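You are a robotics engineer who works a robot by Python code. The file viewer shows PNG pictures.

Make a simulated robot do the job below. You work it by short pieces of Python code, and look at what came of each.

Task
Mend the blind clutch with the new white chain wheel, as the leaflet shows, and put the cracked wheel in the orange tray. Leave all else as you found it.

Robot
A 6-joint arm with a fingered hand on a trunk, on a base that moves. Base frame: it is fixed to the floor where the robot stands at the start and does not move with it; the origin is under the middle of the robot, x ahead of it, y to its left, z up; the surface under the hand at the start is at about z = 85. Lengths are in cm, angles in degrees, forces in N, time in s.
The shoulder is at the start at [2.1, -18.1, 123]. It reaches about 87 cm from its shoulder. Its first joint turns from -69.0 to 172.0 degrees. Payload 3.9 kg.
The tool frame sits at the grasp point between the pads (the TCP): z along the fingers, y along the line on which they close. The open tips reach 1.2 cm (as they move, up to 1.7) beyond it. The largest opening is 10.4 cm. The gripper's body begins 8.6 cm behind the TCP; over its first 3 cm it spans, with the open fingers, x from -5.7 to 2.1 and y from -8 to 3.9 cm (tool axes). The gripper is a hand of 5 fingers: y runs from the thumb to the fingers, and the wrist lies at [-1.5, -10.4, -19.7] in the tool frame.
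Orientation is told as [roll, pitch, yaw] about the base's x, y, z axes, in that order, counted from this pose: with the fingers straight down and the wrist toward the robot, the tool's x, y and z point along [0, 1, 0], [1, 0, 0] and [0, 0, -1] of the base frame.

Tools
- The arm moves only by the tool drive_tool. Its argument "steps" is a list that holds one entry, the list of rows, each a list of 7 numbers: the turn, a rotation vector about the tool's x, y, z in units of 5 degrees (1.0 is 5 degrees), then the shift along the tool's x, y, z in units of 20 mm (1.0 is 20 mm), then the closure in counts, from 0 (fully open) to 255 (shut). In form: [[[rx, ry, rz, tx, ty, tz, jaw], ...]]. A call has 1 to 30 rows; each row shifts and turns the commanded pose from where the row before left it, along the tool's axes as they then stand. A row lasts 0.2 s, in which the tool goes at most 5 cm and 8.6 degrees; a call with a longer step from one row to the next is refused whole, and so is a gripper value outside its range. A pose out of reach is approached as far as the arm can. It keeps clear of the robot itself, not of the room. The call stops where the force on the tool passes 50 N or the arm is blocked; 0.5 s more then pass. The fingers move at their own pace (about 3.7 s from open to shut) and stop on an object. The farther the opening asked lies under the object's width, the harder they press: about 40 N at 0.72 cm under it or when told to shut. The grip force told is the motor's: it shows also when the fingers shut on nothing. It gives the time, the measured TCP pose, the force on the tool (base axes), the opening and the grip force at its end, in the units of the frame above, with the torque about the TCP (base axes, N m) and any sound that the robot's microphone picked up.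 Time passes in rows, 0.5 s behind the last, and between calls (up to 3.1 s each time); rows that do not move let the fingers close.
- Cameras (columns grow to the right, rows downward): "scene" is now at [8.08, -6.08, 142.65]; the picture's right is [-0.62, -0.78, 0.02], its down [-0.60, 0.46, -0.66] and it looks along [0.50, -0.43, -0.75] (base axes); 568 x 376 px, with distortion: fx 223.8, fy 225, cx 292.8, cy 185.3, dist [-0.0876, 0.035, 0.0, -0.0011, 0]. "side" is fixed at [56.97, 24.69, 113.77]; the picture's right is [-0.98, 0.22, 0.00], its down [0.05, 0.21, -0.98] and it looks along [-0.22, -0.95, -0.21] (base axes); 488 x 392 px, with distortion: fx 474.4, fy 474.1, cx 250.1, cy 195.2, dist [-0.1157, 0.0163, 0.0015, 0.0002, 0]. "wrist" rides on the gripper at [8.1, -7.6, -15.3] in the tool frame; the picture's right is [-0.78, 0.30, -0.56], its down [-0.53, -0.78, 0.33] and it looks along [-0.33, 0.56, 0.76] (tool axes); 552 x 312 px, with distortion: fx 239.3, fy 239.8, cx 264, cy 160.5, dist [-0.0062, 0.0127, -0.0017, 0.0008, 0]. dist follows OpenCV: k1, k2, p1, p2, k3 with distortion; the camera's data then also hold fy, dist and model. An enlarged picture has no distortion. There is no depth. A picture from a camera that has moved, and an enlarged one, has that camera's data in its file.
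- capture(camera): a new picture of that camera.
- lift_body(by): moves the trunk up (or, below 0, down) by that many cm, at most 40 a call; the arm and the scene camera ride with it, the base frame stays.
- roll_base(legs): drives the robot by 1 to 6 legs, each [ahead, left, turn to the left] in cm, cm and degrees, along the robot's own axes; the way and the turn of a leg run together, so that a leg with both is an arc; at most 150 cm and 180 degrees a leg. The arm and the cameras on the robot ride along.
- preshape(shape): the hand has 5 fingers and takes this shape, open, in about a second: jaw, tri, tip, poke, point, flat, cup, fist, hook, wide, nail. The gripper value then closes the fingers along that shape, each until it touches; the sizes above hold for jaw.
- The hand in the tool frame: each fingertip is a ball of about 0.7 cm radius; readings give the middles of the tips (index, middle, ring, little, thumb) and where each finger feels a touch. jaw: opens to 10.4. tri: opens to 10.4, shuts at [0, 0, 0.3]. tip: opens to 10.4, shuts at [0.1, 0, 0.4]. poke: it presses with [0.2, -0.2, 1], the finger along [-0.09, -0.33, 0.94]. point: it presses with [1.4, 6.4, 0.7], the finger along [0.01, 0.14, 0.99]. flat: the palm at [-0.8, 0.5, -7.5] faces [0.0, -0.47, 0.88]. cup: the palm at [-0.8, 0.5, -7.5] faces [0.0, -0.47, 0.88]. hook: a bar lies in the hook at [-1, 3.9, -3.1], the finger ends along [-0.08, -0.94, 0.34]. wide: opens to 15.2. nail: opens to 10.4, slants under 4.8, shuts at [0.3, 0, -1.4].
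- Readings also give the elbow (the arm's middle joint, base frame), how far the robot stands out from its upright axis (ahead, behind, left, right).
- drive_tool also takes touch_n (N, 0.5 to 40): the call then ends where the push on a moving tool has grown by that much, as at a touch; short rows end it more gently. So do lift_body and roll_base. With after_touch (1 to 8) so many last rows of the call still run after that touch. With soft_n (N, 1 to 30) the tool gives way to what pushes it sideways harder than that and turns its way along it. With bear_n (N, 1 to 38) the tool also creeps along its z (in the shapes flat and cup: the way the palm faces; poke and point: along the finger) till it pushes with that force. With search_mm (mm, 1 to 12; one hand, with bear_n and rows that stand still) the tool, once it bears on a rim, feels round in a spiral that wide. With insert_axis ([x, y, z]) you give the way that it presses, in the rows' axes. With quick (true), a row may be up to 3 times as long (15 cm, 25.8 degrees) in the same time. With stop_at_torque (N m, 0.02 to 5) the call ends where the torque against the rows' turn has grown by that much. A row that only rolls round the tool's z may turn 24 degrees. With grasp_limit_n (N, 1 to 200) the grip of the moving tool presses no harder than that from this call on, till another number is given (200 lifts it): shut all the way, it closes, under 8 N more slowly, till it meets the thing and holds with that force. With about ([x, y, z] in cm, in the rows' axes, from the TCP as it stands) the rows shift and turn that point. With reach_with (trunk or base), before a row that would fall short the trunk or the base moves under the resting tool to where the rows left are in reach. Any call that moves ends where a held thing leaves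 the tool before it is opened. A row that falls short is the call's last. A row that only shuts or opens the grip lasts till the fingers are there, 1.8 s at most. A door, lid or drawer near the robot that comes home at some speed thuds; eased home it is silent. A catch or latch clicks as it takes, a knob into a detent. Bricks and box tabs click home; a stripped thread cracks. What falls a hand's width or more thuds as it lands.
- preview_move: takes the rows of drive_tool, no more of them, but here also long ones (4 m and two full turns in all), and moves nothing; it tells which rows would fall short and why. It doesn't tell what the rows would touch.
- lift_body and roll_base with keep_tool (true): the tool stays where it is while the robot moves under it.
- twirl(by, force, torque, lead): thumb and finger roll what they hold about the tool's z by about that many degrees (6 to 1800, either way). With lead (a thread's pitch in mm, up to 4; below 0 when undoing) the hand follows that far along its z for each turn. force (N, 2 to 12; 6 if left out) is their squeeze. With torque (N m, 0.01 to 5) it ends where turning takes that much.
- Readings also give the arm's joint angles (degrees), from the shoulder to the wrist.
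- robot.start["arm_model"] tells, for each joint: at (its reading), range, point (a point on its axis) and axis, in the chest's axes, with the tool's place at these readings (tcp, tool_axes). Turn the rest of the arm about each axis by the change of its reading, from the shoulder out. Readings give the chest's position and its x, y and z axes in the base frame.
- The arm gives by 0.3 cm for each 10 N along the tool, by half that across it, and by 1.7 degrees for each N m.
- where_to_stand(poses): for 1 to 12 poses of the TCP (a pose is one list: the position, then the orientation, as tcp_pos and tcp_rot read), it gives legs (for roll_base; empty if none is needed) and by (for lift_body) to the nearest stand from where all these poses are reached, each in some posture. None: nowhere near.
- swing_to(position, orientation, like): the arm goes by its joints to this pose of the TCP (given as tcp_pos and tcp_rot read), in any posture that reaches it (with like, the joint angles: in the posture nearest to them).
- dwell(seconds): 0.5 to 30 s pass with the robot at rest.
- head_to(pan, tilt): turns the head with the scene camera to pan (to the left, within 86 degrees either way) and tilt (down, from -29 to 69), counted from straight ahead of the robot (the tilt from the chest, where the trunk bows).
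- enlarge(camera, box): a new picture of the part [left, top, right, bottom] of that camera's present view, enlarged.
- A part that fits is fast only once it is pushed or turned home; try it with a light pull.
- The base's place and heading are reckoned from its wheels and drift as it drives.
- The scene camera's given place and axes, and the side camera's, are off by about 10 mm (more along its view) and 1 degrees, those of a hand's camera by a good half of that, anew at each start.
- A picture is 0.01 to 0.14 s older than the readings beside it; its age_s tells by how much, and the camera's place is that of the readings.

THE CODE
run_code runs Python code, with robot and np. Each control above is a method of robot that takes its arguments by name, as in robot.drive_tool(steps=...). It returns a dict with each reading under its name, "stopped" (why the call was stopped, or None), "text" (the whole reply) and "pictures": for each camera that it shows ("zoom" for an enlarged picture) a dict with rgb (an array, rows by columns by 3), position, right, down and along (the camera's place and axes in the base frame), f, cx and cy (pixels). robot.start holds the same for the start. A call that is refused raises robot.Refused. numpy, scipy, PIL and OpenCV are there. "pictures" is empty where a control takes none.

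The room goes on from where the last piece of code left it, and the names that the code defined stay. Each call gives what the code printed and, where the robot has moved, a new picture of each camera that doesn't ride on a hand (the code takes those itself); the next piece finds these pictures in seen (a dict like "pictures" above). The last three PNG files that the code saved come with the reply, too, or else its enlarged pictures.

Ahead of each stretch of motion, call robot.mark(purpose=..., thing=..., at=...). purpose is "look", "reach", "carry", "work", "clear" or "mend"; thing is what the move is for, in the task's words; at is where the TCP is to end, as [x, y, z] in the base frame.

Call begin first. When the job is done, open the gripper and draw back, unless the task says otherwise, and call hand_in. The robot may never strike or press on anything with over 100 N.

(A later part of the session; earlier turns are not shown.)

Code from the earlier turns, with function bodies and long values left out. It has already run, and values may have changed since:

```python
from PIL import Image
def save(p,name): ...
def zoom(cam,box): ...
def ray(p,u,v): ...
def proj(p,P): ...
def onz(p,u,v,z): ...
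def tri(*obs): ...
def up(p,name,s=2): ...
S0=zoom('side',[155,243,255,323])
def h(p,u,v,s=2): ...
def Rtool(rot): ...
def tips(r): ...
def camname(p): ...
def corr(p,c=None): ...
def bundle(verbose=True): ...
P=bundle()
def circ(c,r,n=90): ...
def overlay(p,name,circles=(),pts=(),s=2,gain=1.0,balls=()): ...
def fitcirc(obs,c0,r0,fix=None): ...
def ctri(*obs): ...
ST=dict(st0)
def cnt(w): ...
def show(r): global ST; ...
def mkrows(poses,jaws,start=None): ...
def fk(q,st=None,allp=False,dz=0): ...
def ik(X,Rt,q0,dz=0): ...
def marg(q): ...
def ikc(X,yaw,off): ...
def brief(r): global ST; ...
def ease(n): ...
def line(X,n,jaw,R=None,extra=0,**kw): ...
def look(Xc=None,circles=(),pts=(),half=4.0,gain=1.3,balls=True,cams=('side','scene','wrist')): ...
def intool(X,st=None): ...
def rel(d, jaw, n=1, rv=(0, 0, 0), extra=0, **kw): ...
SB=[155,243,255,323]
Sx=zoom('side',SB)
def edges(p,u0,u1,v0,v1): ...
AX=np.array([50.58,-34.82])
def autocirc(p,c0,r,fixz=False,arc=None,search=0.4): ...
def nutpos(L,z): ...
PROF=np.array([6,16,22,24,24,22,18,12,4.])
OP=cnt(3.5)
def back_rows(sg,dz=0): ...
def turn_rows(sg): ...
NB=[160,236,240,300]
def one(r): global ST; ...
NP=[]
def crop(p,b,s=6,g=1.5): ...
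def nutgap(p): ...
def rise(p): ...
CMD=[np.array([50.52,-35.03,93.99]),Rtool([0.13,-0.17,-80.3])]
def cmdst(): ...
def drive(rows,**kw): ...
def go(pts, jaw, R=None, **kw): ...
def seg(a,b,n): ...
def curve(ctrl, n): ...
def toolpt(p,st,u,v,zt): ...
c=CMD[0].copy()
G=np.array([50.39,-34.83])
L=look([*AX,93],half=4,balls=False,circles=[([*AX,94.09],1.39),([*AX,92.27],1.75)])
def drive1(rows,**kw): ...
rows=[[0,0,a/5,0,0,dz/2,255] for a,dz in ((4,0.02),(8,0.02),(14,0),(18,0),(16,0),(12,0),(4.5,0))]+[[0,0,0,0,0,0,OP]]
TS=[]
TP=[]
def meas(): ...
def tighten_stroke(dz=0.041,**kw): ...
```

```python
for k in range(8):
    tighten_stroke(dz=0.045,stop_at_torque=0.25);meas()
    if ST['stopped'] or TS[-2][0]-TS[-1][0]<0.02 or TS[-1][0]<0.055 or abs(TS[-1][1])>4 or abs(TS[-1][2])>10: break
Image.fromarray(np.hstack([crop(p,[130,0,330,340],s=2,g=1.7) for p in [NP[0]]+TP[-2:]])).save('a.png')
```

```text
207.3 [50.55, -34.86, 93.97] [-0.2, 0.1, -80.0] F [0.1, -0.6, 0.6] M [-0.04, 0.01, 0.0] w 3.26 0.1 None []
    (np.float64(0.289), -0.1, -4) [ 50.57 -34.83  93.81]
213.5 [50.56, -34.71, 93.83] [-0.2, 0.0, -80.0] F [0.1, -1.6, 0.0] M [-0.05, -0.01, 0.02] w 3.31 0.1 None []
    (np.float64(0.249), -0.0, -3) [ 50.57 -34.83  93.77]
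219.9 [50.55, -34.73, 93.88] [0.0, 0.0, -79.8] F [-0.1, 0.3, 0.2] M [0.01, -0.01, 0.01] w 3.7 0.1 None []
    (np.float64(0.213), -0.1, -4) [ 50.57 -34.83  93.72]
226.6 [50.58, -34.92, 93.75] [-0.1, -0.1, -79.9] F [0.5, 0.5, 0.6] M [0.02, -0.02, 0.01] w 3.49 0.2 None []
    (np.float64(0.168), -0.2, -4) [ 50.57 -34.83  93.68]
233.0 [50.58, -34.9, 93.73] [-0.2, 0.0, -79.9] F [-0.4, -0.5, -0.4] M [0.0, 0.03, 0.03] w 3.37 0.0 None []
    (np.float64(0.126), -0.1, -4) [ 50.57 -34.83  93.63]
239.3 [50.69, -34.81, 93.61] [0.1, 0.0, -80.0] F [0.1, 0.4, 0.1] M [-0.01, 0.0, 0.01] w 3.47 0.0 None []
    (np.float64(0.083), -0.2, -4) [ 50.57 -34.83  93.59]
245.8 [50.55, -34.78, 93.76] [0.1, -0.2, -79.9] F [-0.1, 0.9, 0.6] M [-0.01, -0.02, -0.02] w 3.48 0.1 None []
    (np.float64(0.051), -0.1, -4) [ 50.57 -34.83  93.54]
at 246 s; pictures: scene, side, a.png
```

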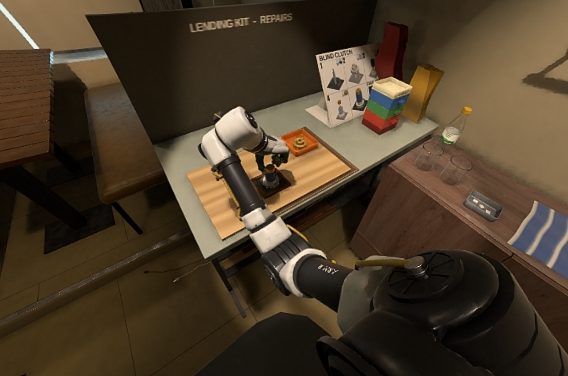

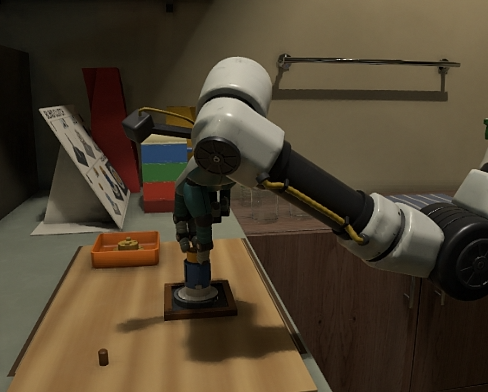

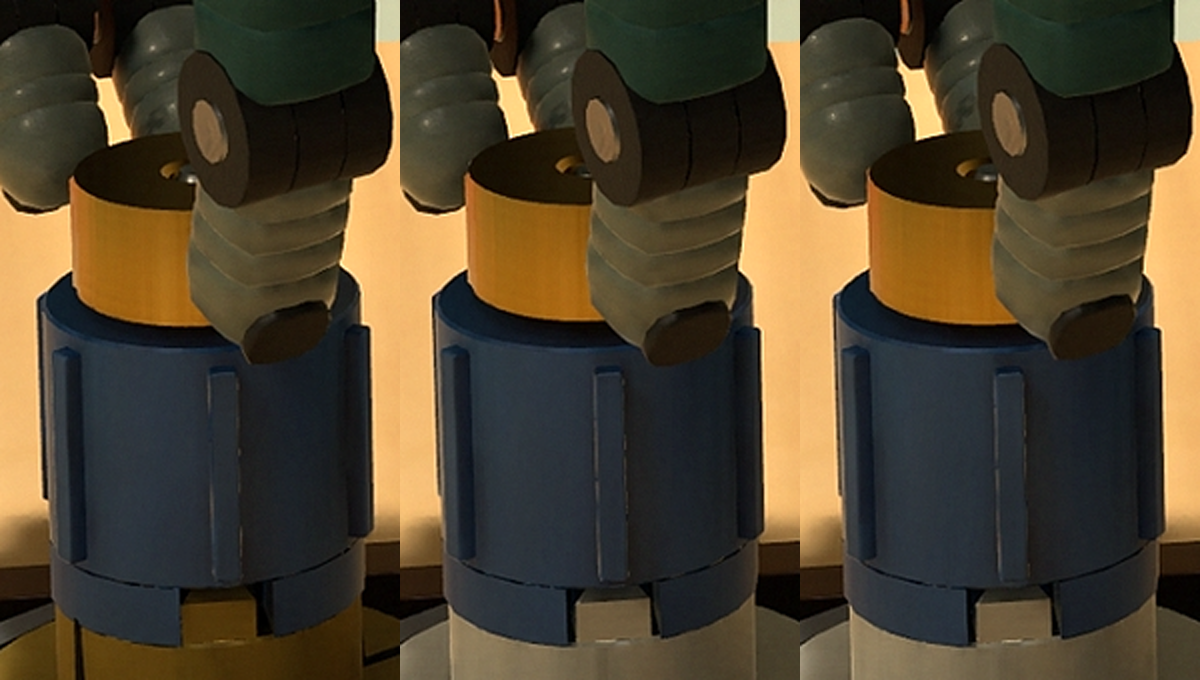

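```python
def back():
    drive1([[0,0,-a/5,0,0,0,OP] for a in PROF]+[[0,0,0,0,0,0,255]],grasp_limit_n=14)
back()
PS=[4,8,12,14,14,14,14,14,14,14,12,9,5]
drive([[0,0,a/5,0,0,0.04/2 if i==0 else 0,255] for i,a in enumerate(PS)],stop_at_torque=0.18)
meas()
```

```text
249.5 [50.57, -34.79, 93.59] [0.0, 0.0, 68.1] F [1.3, 1.5, 0.5] M [0.05, -0.03, 0.03] w 2.26 9.8 None []
clock: 252.6 | tcp_pos: [50.53, -34.79, 93.57] | tcp_rot: [-0.1, -0.1, -79.9] | ft_force: [-2.6, 0.6, 1.9] | moment: [0.03, 0.04, 0.02] | width: 2.08 | gripper_force: 10.9 | shape: tri | fingertips: [[0.86, 1.64, 0.45], [-0.84, 1.51, 0.42], [-2.45, -0.46, -6.62], [-3.66, -0.61, -7.1], [0.0, -1.85, 0.3]] | touch: [[0.59, 1.23, 0.37], [-0.68, 1.06, 0.36], -, -, [-0.03, -1.36, 0.29]] | joint angles: [34.1, 2.7, 0.0, 90.8, -36.6, -109.7, 62.0] | joints allow a turn about the tool's z of: [10.0, -160.0]
   cmd [ 50.57 -34.83  93.5 ] [ -0.02  -0.1  -80.  ] meas-cmd [-0.04  0.04  0.07]
    (np.float64(0.008), -1.8, -6) [ 50.57 -34.83  93.5 ]
at 253 s; pictures: scene, side, 347_zoom.png
```

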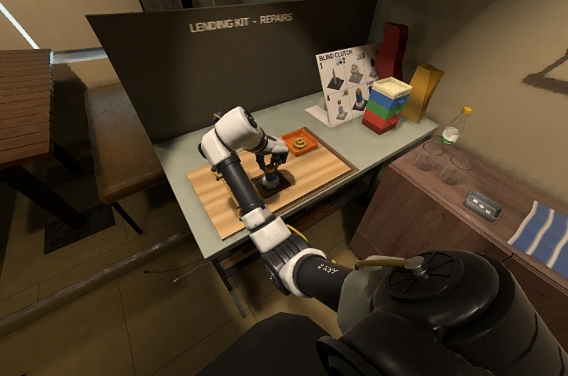

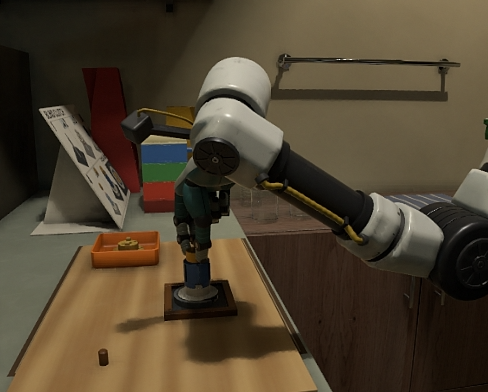

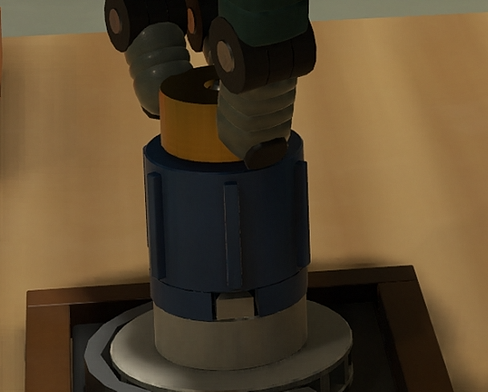

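```python
drive1([[0,0,0,0,0,0,OP]]+[[0,0,-a/5,0,0,0,OP] for a in (6,16,22,24,24,20,12,4)]+[[0,0,0,0,0,0,255]],grasp_limit_n=18)
PS=[3]+[5]*24
drive([[0,0,a/5,0,0,0.03/2 if i==0 else 0,255] for i,a in enumerate(PS)],stop_at_torque=0.18)
L=look([*AX,91],half=5.5,balls=False,circles=[([*AX,93.68],1.38)],pts=[P[k] for k in ('f1','f2','f3','f4')])
```

```text
257.0 [50.45, -34.9, 93.76] [-0.1, -0.2, 47.9] F [0.7, -0.5, -0.7] M [0.02, -0.04, -0.03] w 1.9 12.4 None []
clock: 261.8 | tcp_pos: [50.58, -34.83, 93.5] | tcp_rot: [-0.2, 0.0, -35.4] | ft_force: [-0.5, 1.0, 0.5] | moment: [-0.02, -0.01, 0.21] | width: 1.84 | gripper_force: 17.8 | shape: tri | fingertips: [[0.95, 1.43, 0.41], [-0.9, 1.58, 0.36], [-2.5, -0.36, -6.55], [-3.65, -0.51, -7.11], [-0.16, -1.94, 0.33]] | touch: [[0.56, 1.1, 0.4], [-0.69, 1.13, 0.41], -, -, [-0.06, -1.42, 0.25]] | joint angles: [24.8, 12.6, 0.0, 108.2, -8.3, -99.5, 30.2] | joints allow a turn about the tool's z of: [60.0, -120.0] | stopped in row 18: the torque grew by the amount asked; the commanded pose is now the measured one
   cmd [ 50.57 -34.83  93.47] [ -0.03  -0.09 -75.  ] meas-cmd [0.01 0.   0.03]
at 262 s; pictures: scene, side, a.png, b.png, c.png
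```

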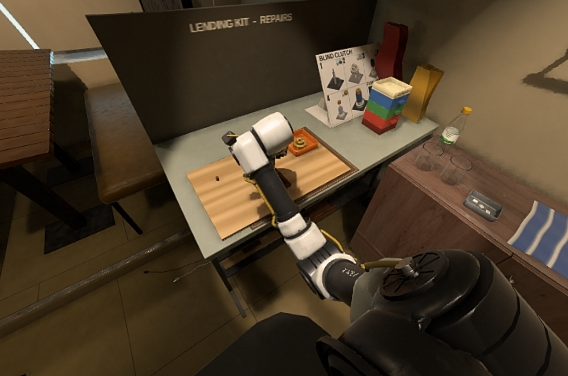

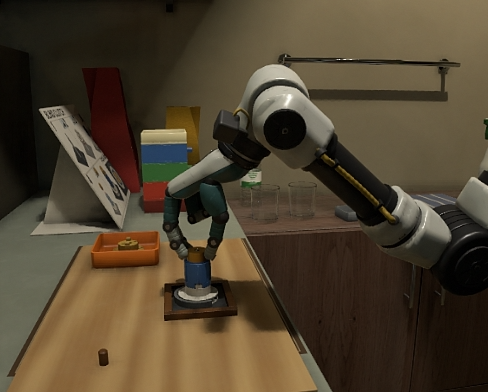

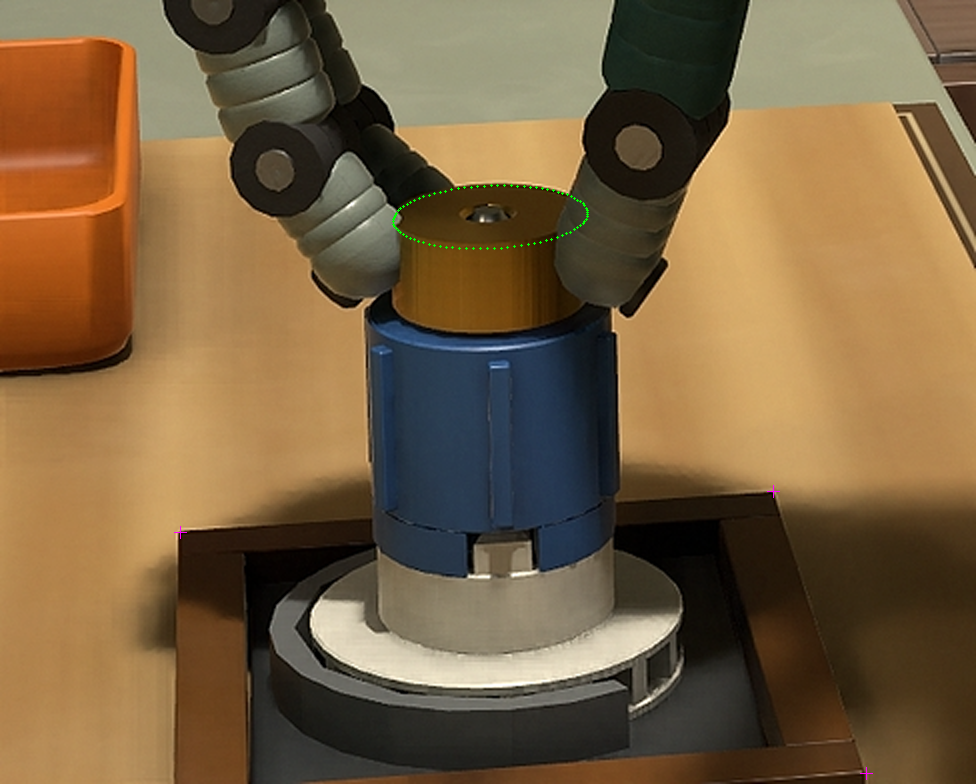

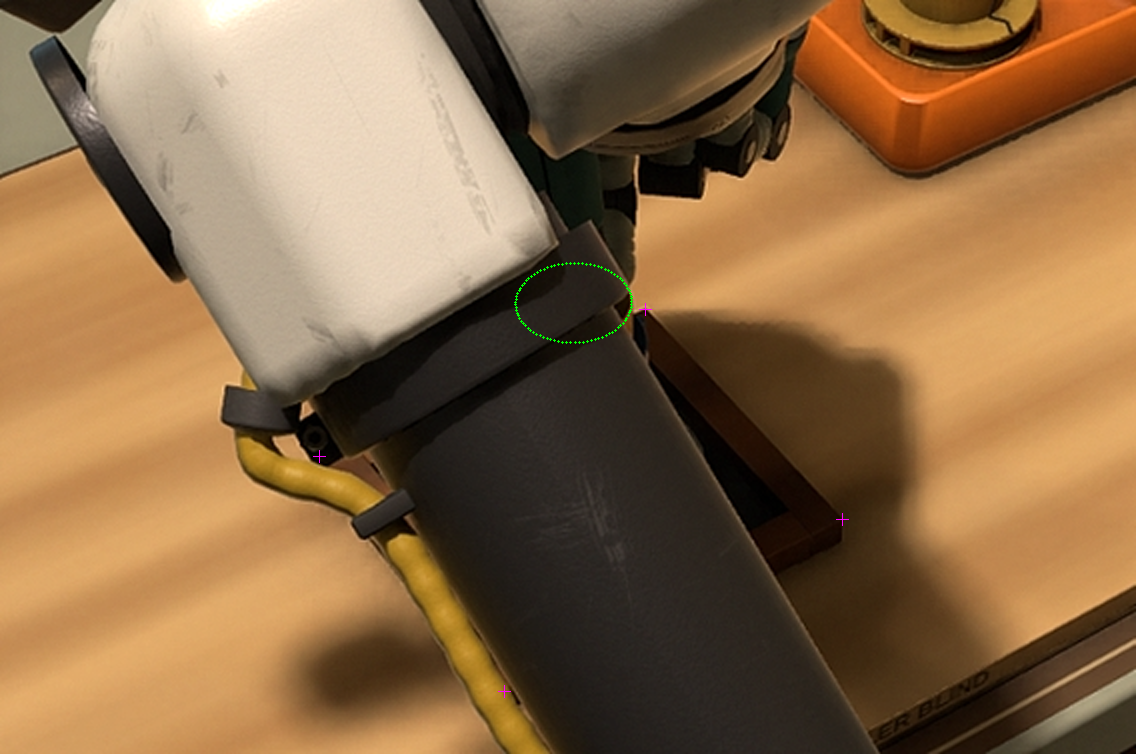

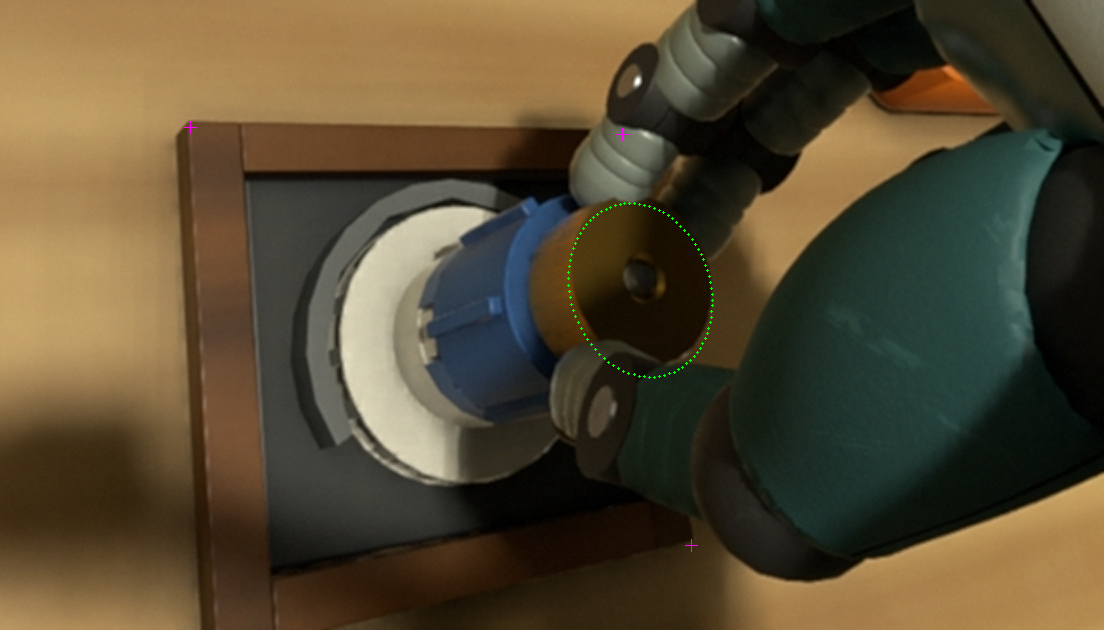

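```python
Sy=zoom('side',SB)
Image.fromarray(np.hstack([crop(S0,[170,5,250,125],s=8),crop(Sy,[170,5,250,125],s=8)])).save('a.png')
for p in (S0,Sx,Sy): print(edges(p,205,220,5,27),edges(p,205,215,44,60),edges(p,205,215,88,100),edges(p,200,210,101,110))
```

```text
19.48 51.25 97.55 107.38
18.44 50.6 96.38 104.24
17.66 48.53 94.58 103.42
at 262 s; pictures: a.png
```

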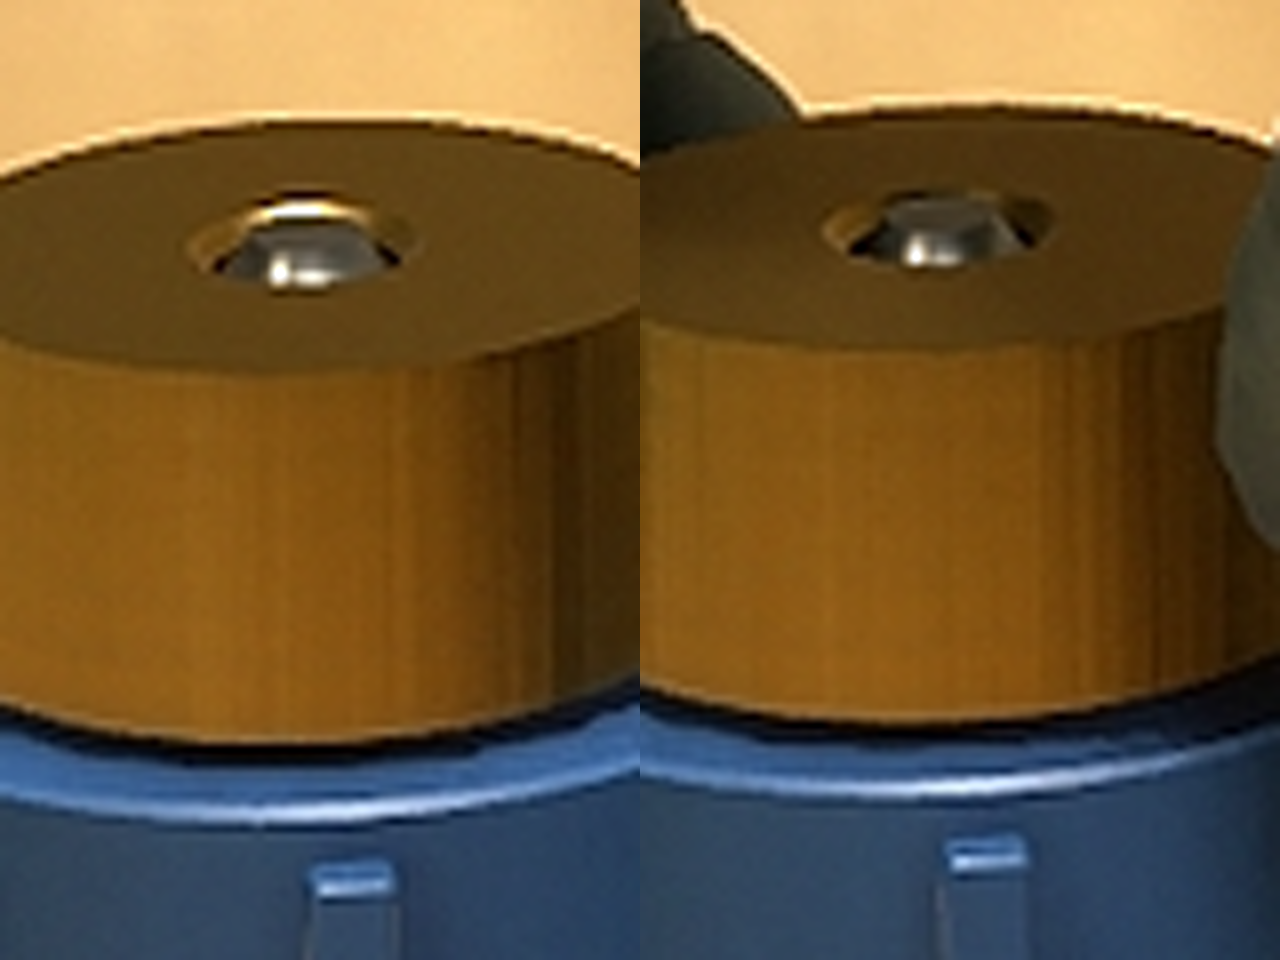

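```python
CMD[0]=np.array(ST['tcp_pos'],float);CMD[1]=Rtool(ST['tcp_rot']);c=CMD[0].copy()
E=[47.0,-38.0,103.0]
robot.mark(purpose='clear',thing='blind clutch',at=E)
go([c],cnt(5.0))
go(curve([c,c+[0,0,6],E],10),0,R=Rtool([0,0,-5]))
pa=zoom('side',[150,235,255,325]);overlay(pa,'a.png',gain=1.3,circles=[([*AX,93.68],1.38)],pts=[P[k] for k in ('f1','f2','f3','f4')])
pb=zoom('scene',[235,152,310,202]);overlay(pb,'b.png',gain=1.3)
pc=zoom('side',[70,215,180,290]);overlay(pc,'c.png',gain=1.3)
Sz=zoom('side',SB)
for p in (S0,Sz): print(edges(p,205,220,5,27),edges(p,205,215,44,60),edges(p,205,215,88,100),edges(p,200,210,101,110))
```

```text
clock: 263.2 | tcp_pos: [50.61, -34.85, 93.52] | tcp_rot: [0.0, 0.0, -35.9] | ft_force: [0.6, 0.2, 0.2] | mean force: [-0.22, 0.22, 0.01] | moment: [0.02, 0.0, -0.02] | width: 4.99 | gripper_force: 0.0 | shape: tri | fingertips: [[0.88, 3.18, 0.39], [-0.92, 3.19, 0.33], [-2.52, -0.7, -5.49], [-3.69, -0.75, -6.17], [0.01, -3.34, 0.29]] | joint angles: [24.9, 12.5, 0.0, 108.1, -8.6, -99.5, 30.4] | joints allow a turn about the tool's z of: [60.0, -120.0]
   cmd [ 50.58 -34.83  93.5 ] [ -0.2   0.  -35.4] meas-cmd [ 0.03 -0.02  0.02]
clock: 266.3 | tcp_pos: [46.98, -38.03, 102.89] | tcp_rot: [0.0, -0.4, -5.5] | ft_force: [-0.3, -0.4, 0.3] | moment: [0.03, 0.03, 0.04] | width: 9.61 | gripper_force: 0.1 | shape: tri | fingertips: [[0.82, 5.81, 0.34], [-0.88, 5.89, 0.39], [-2.52, -0.7, -5.49], [-3.69, -0.75, -6.17], [-0.04, -6.08, 0.07]] | joint angles: [21.4, 49.0, 0.0, 123.5, 42.7, -96.1, 28.8] | joints allow a turn about the tool's z of: [30.0, -80.0]
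   cmd [ 47. -38. 103.] [ 0.  0. -5.] meas-cmd [-0.02 -0.03 -0.11]
19.48 51.25 97.55 107.38
19.31 51.09 97.24 106.53
at 268 s; pictures: scene, side, a.png, b.png, c.png
```

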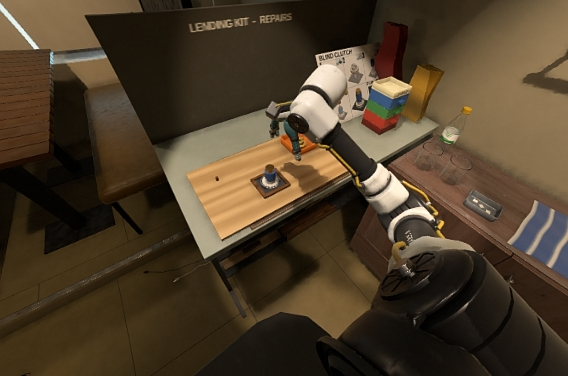

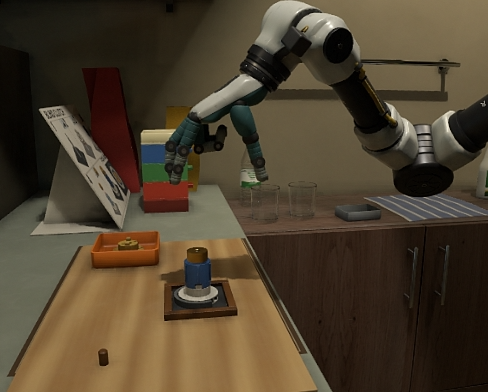

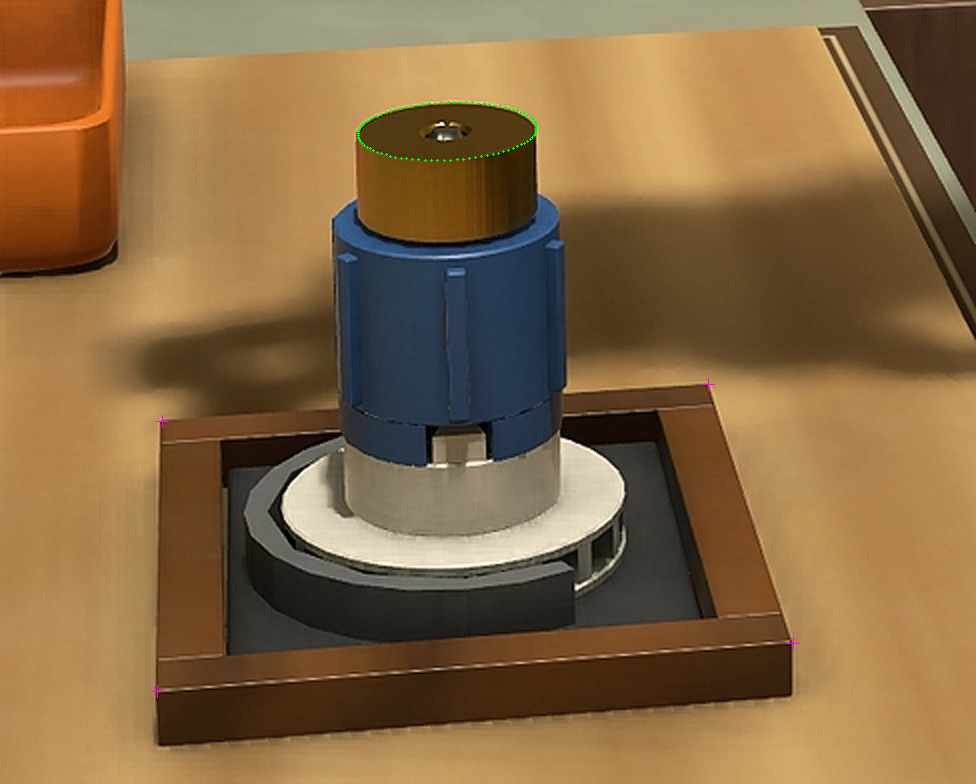

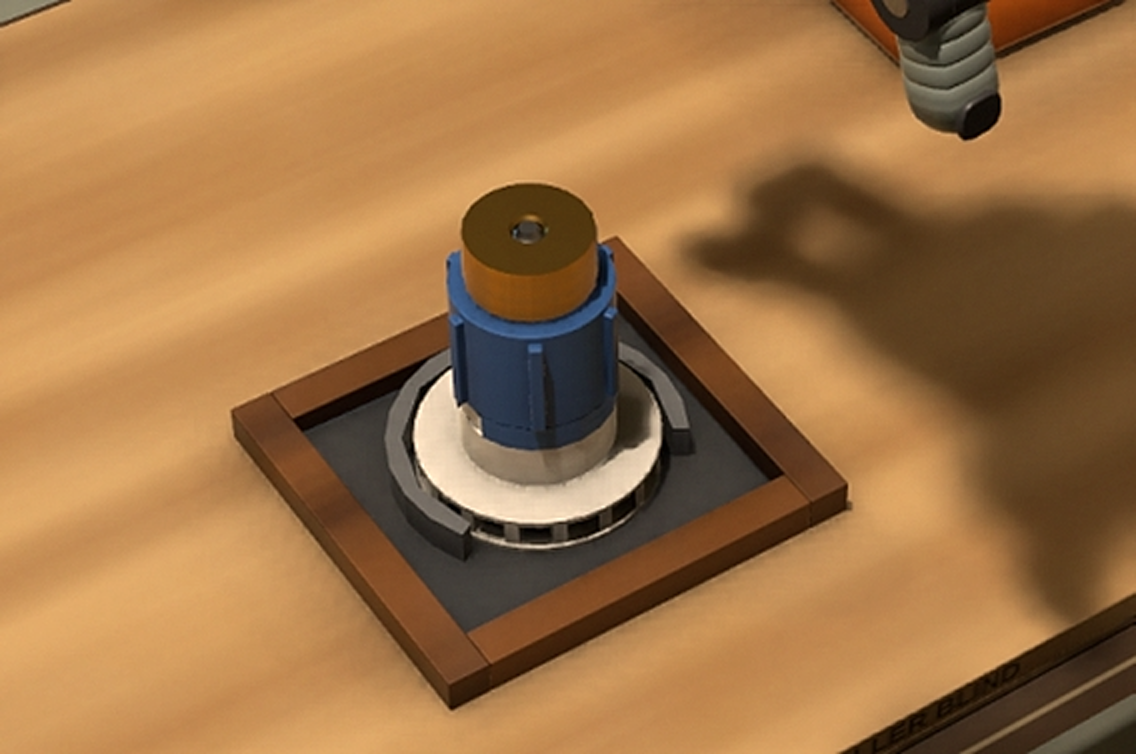

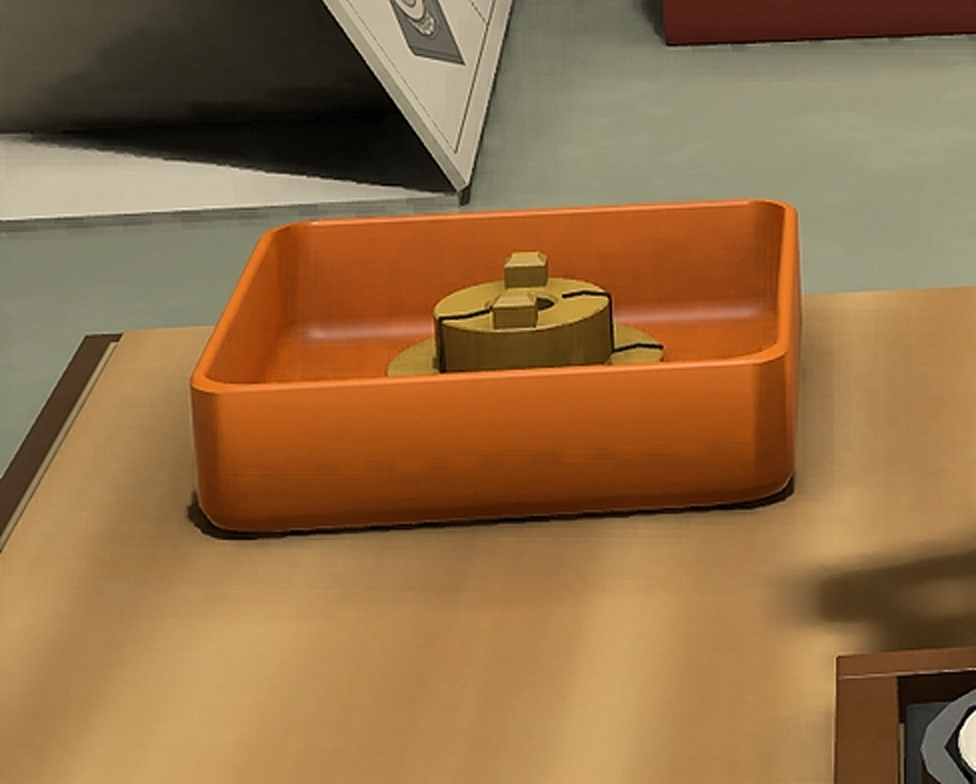

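Request:
hand_in()

```text
Handed in.
```

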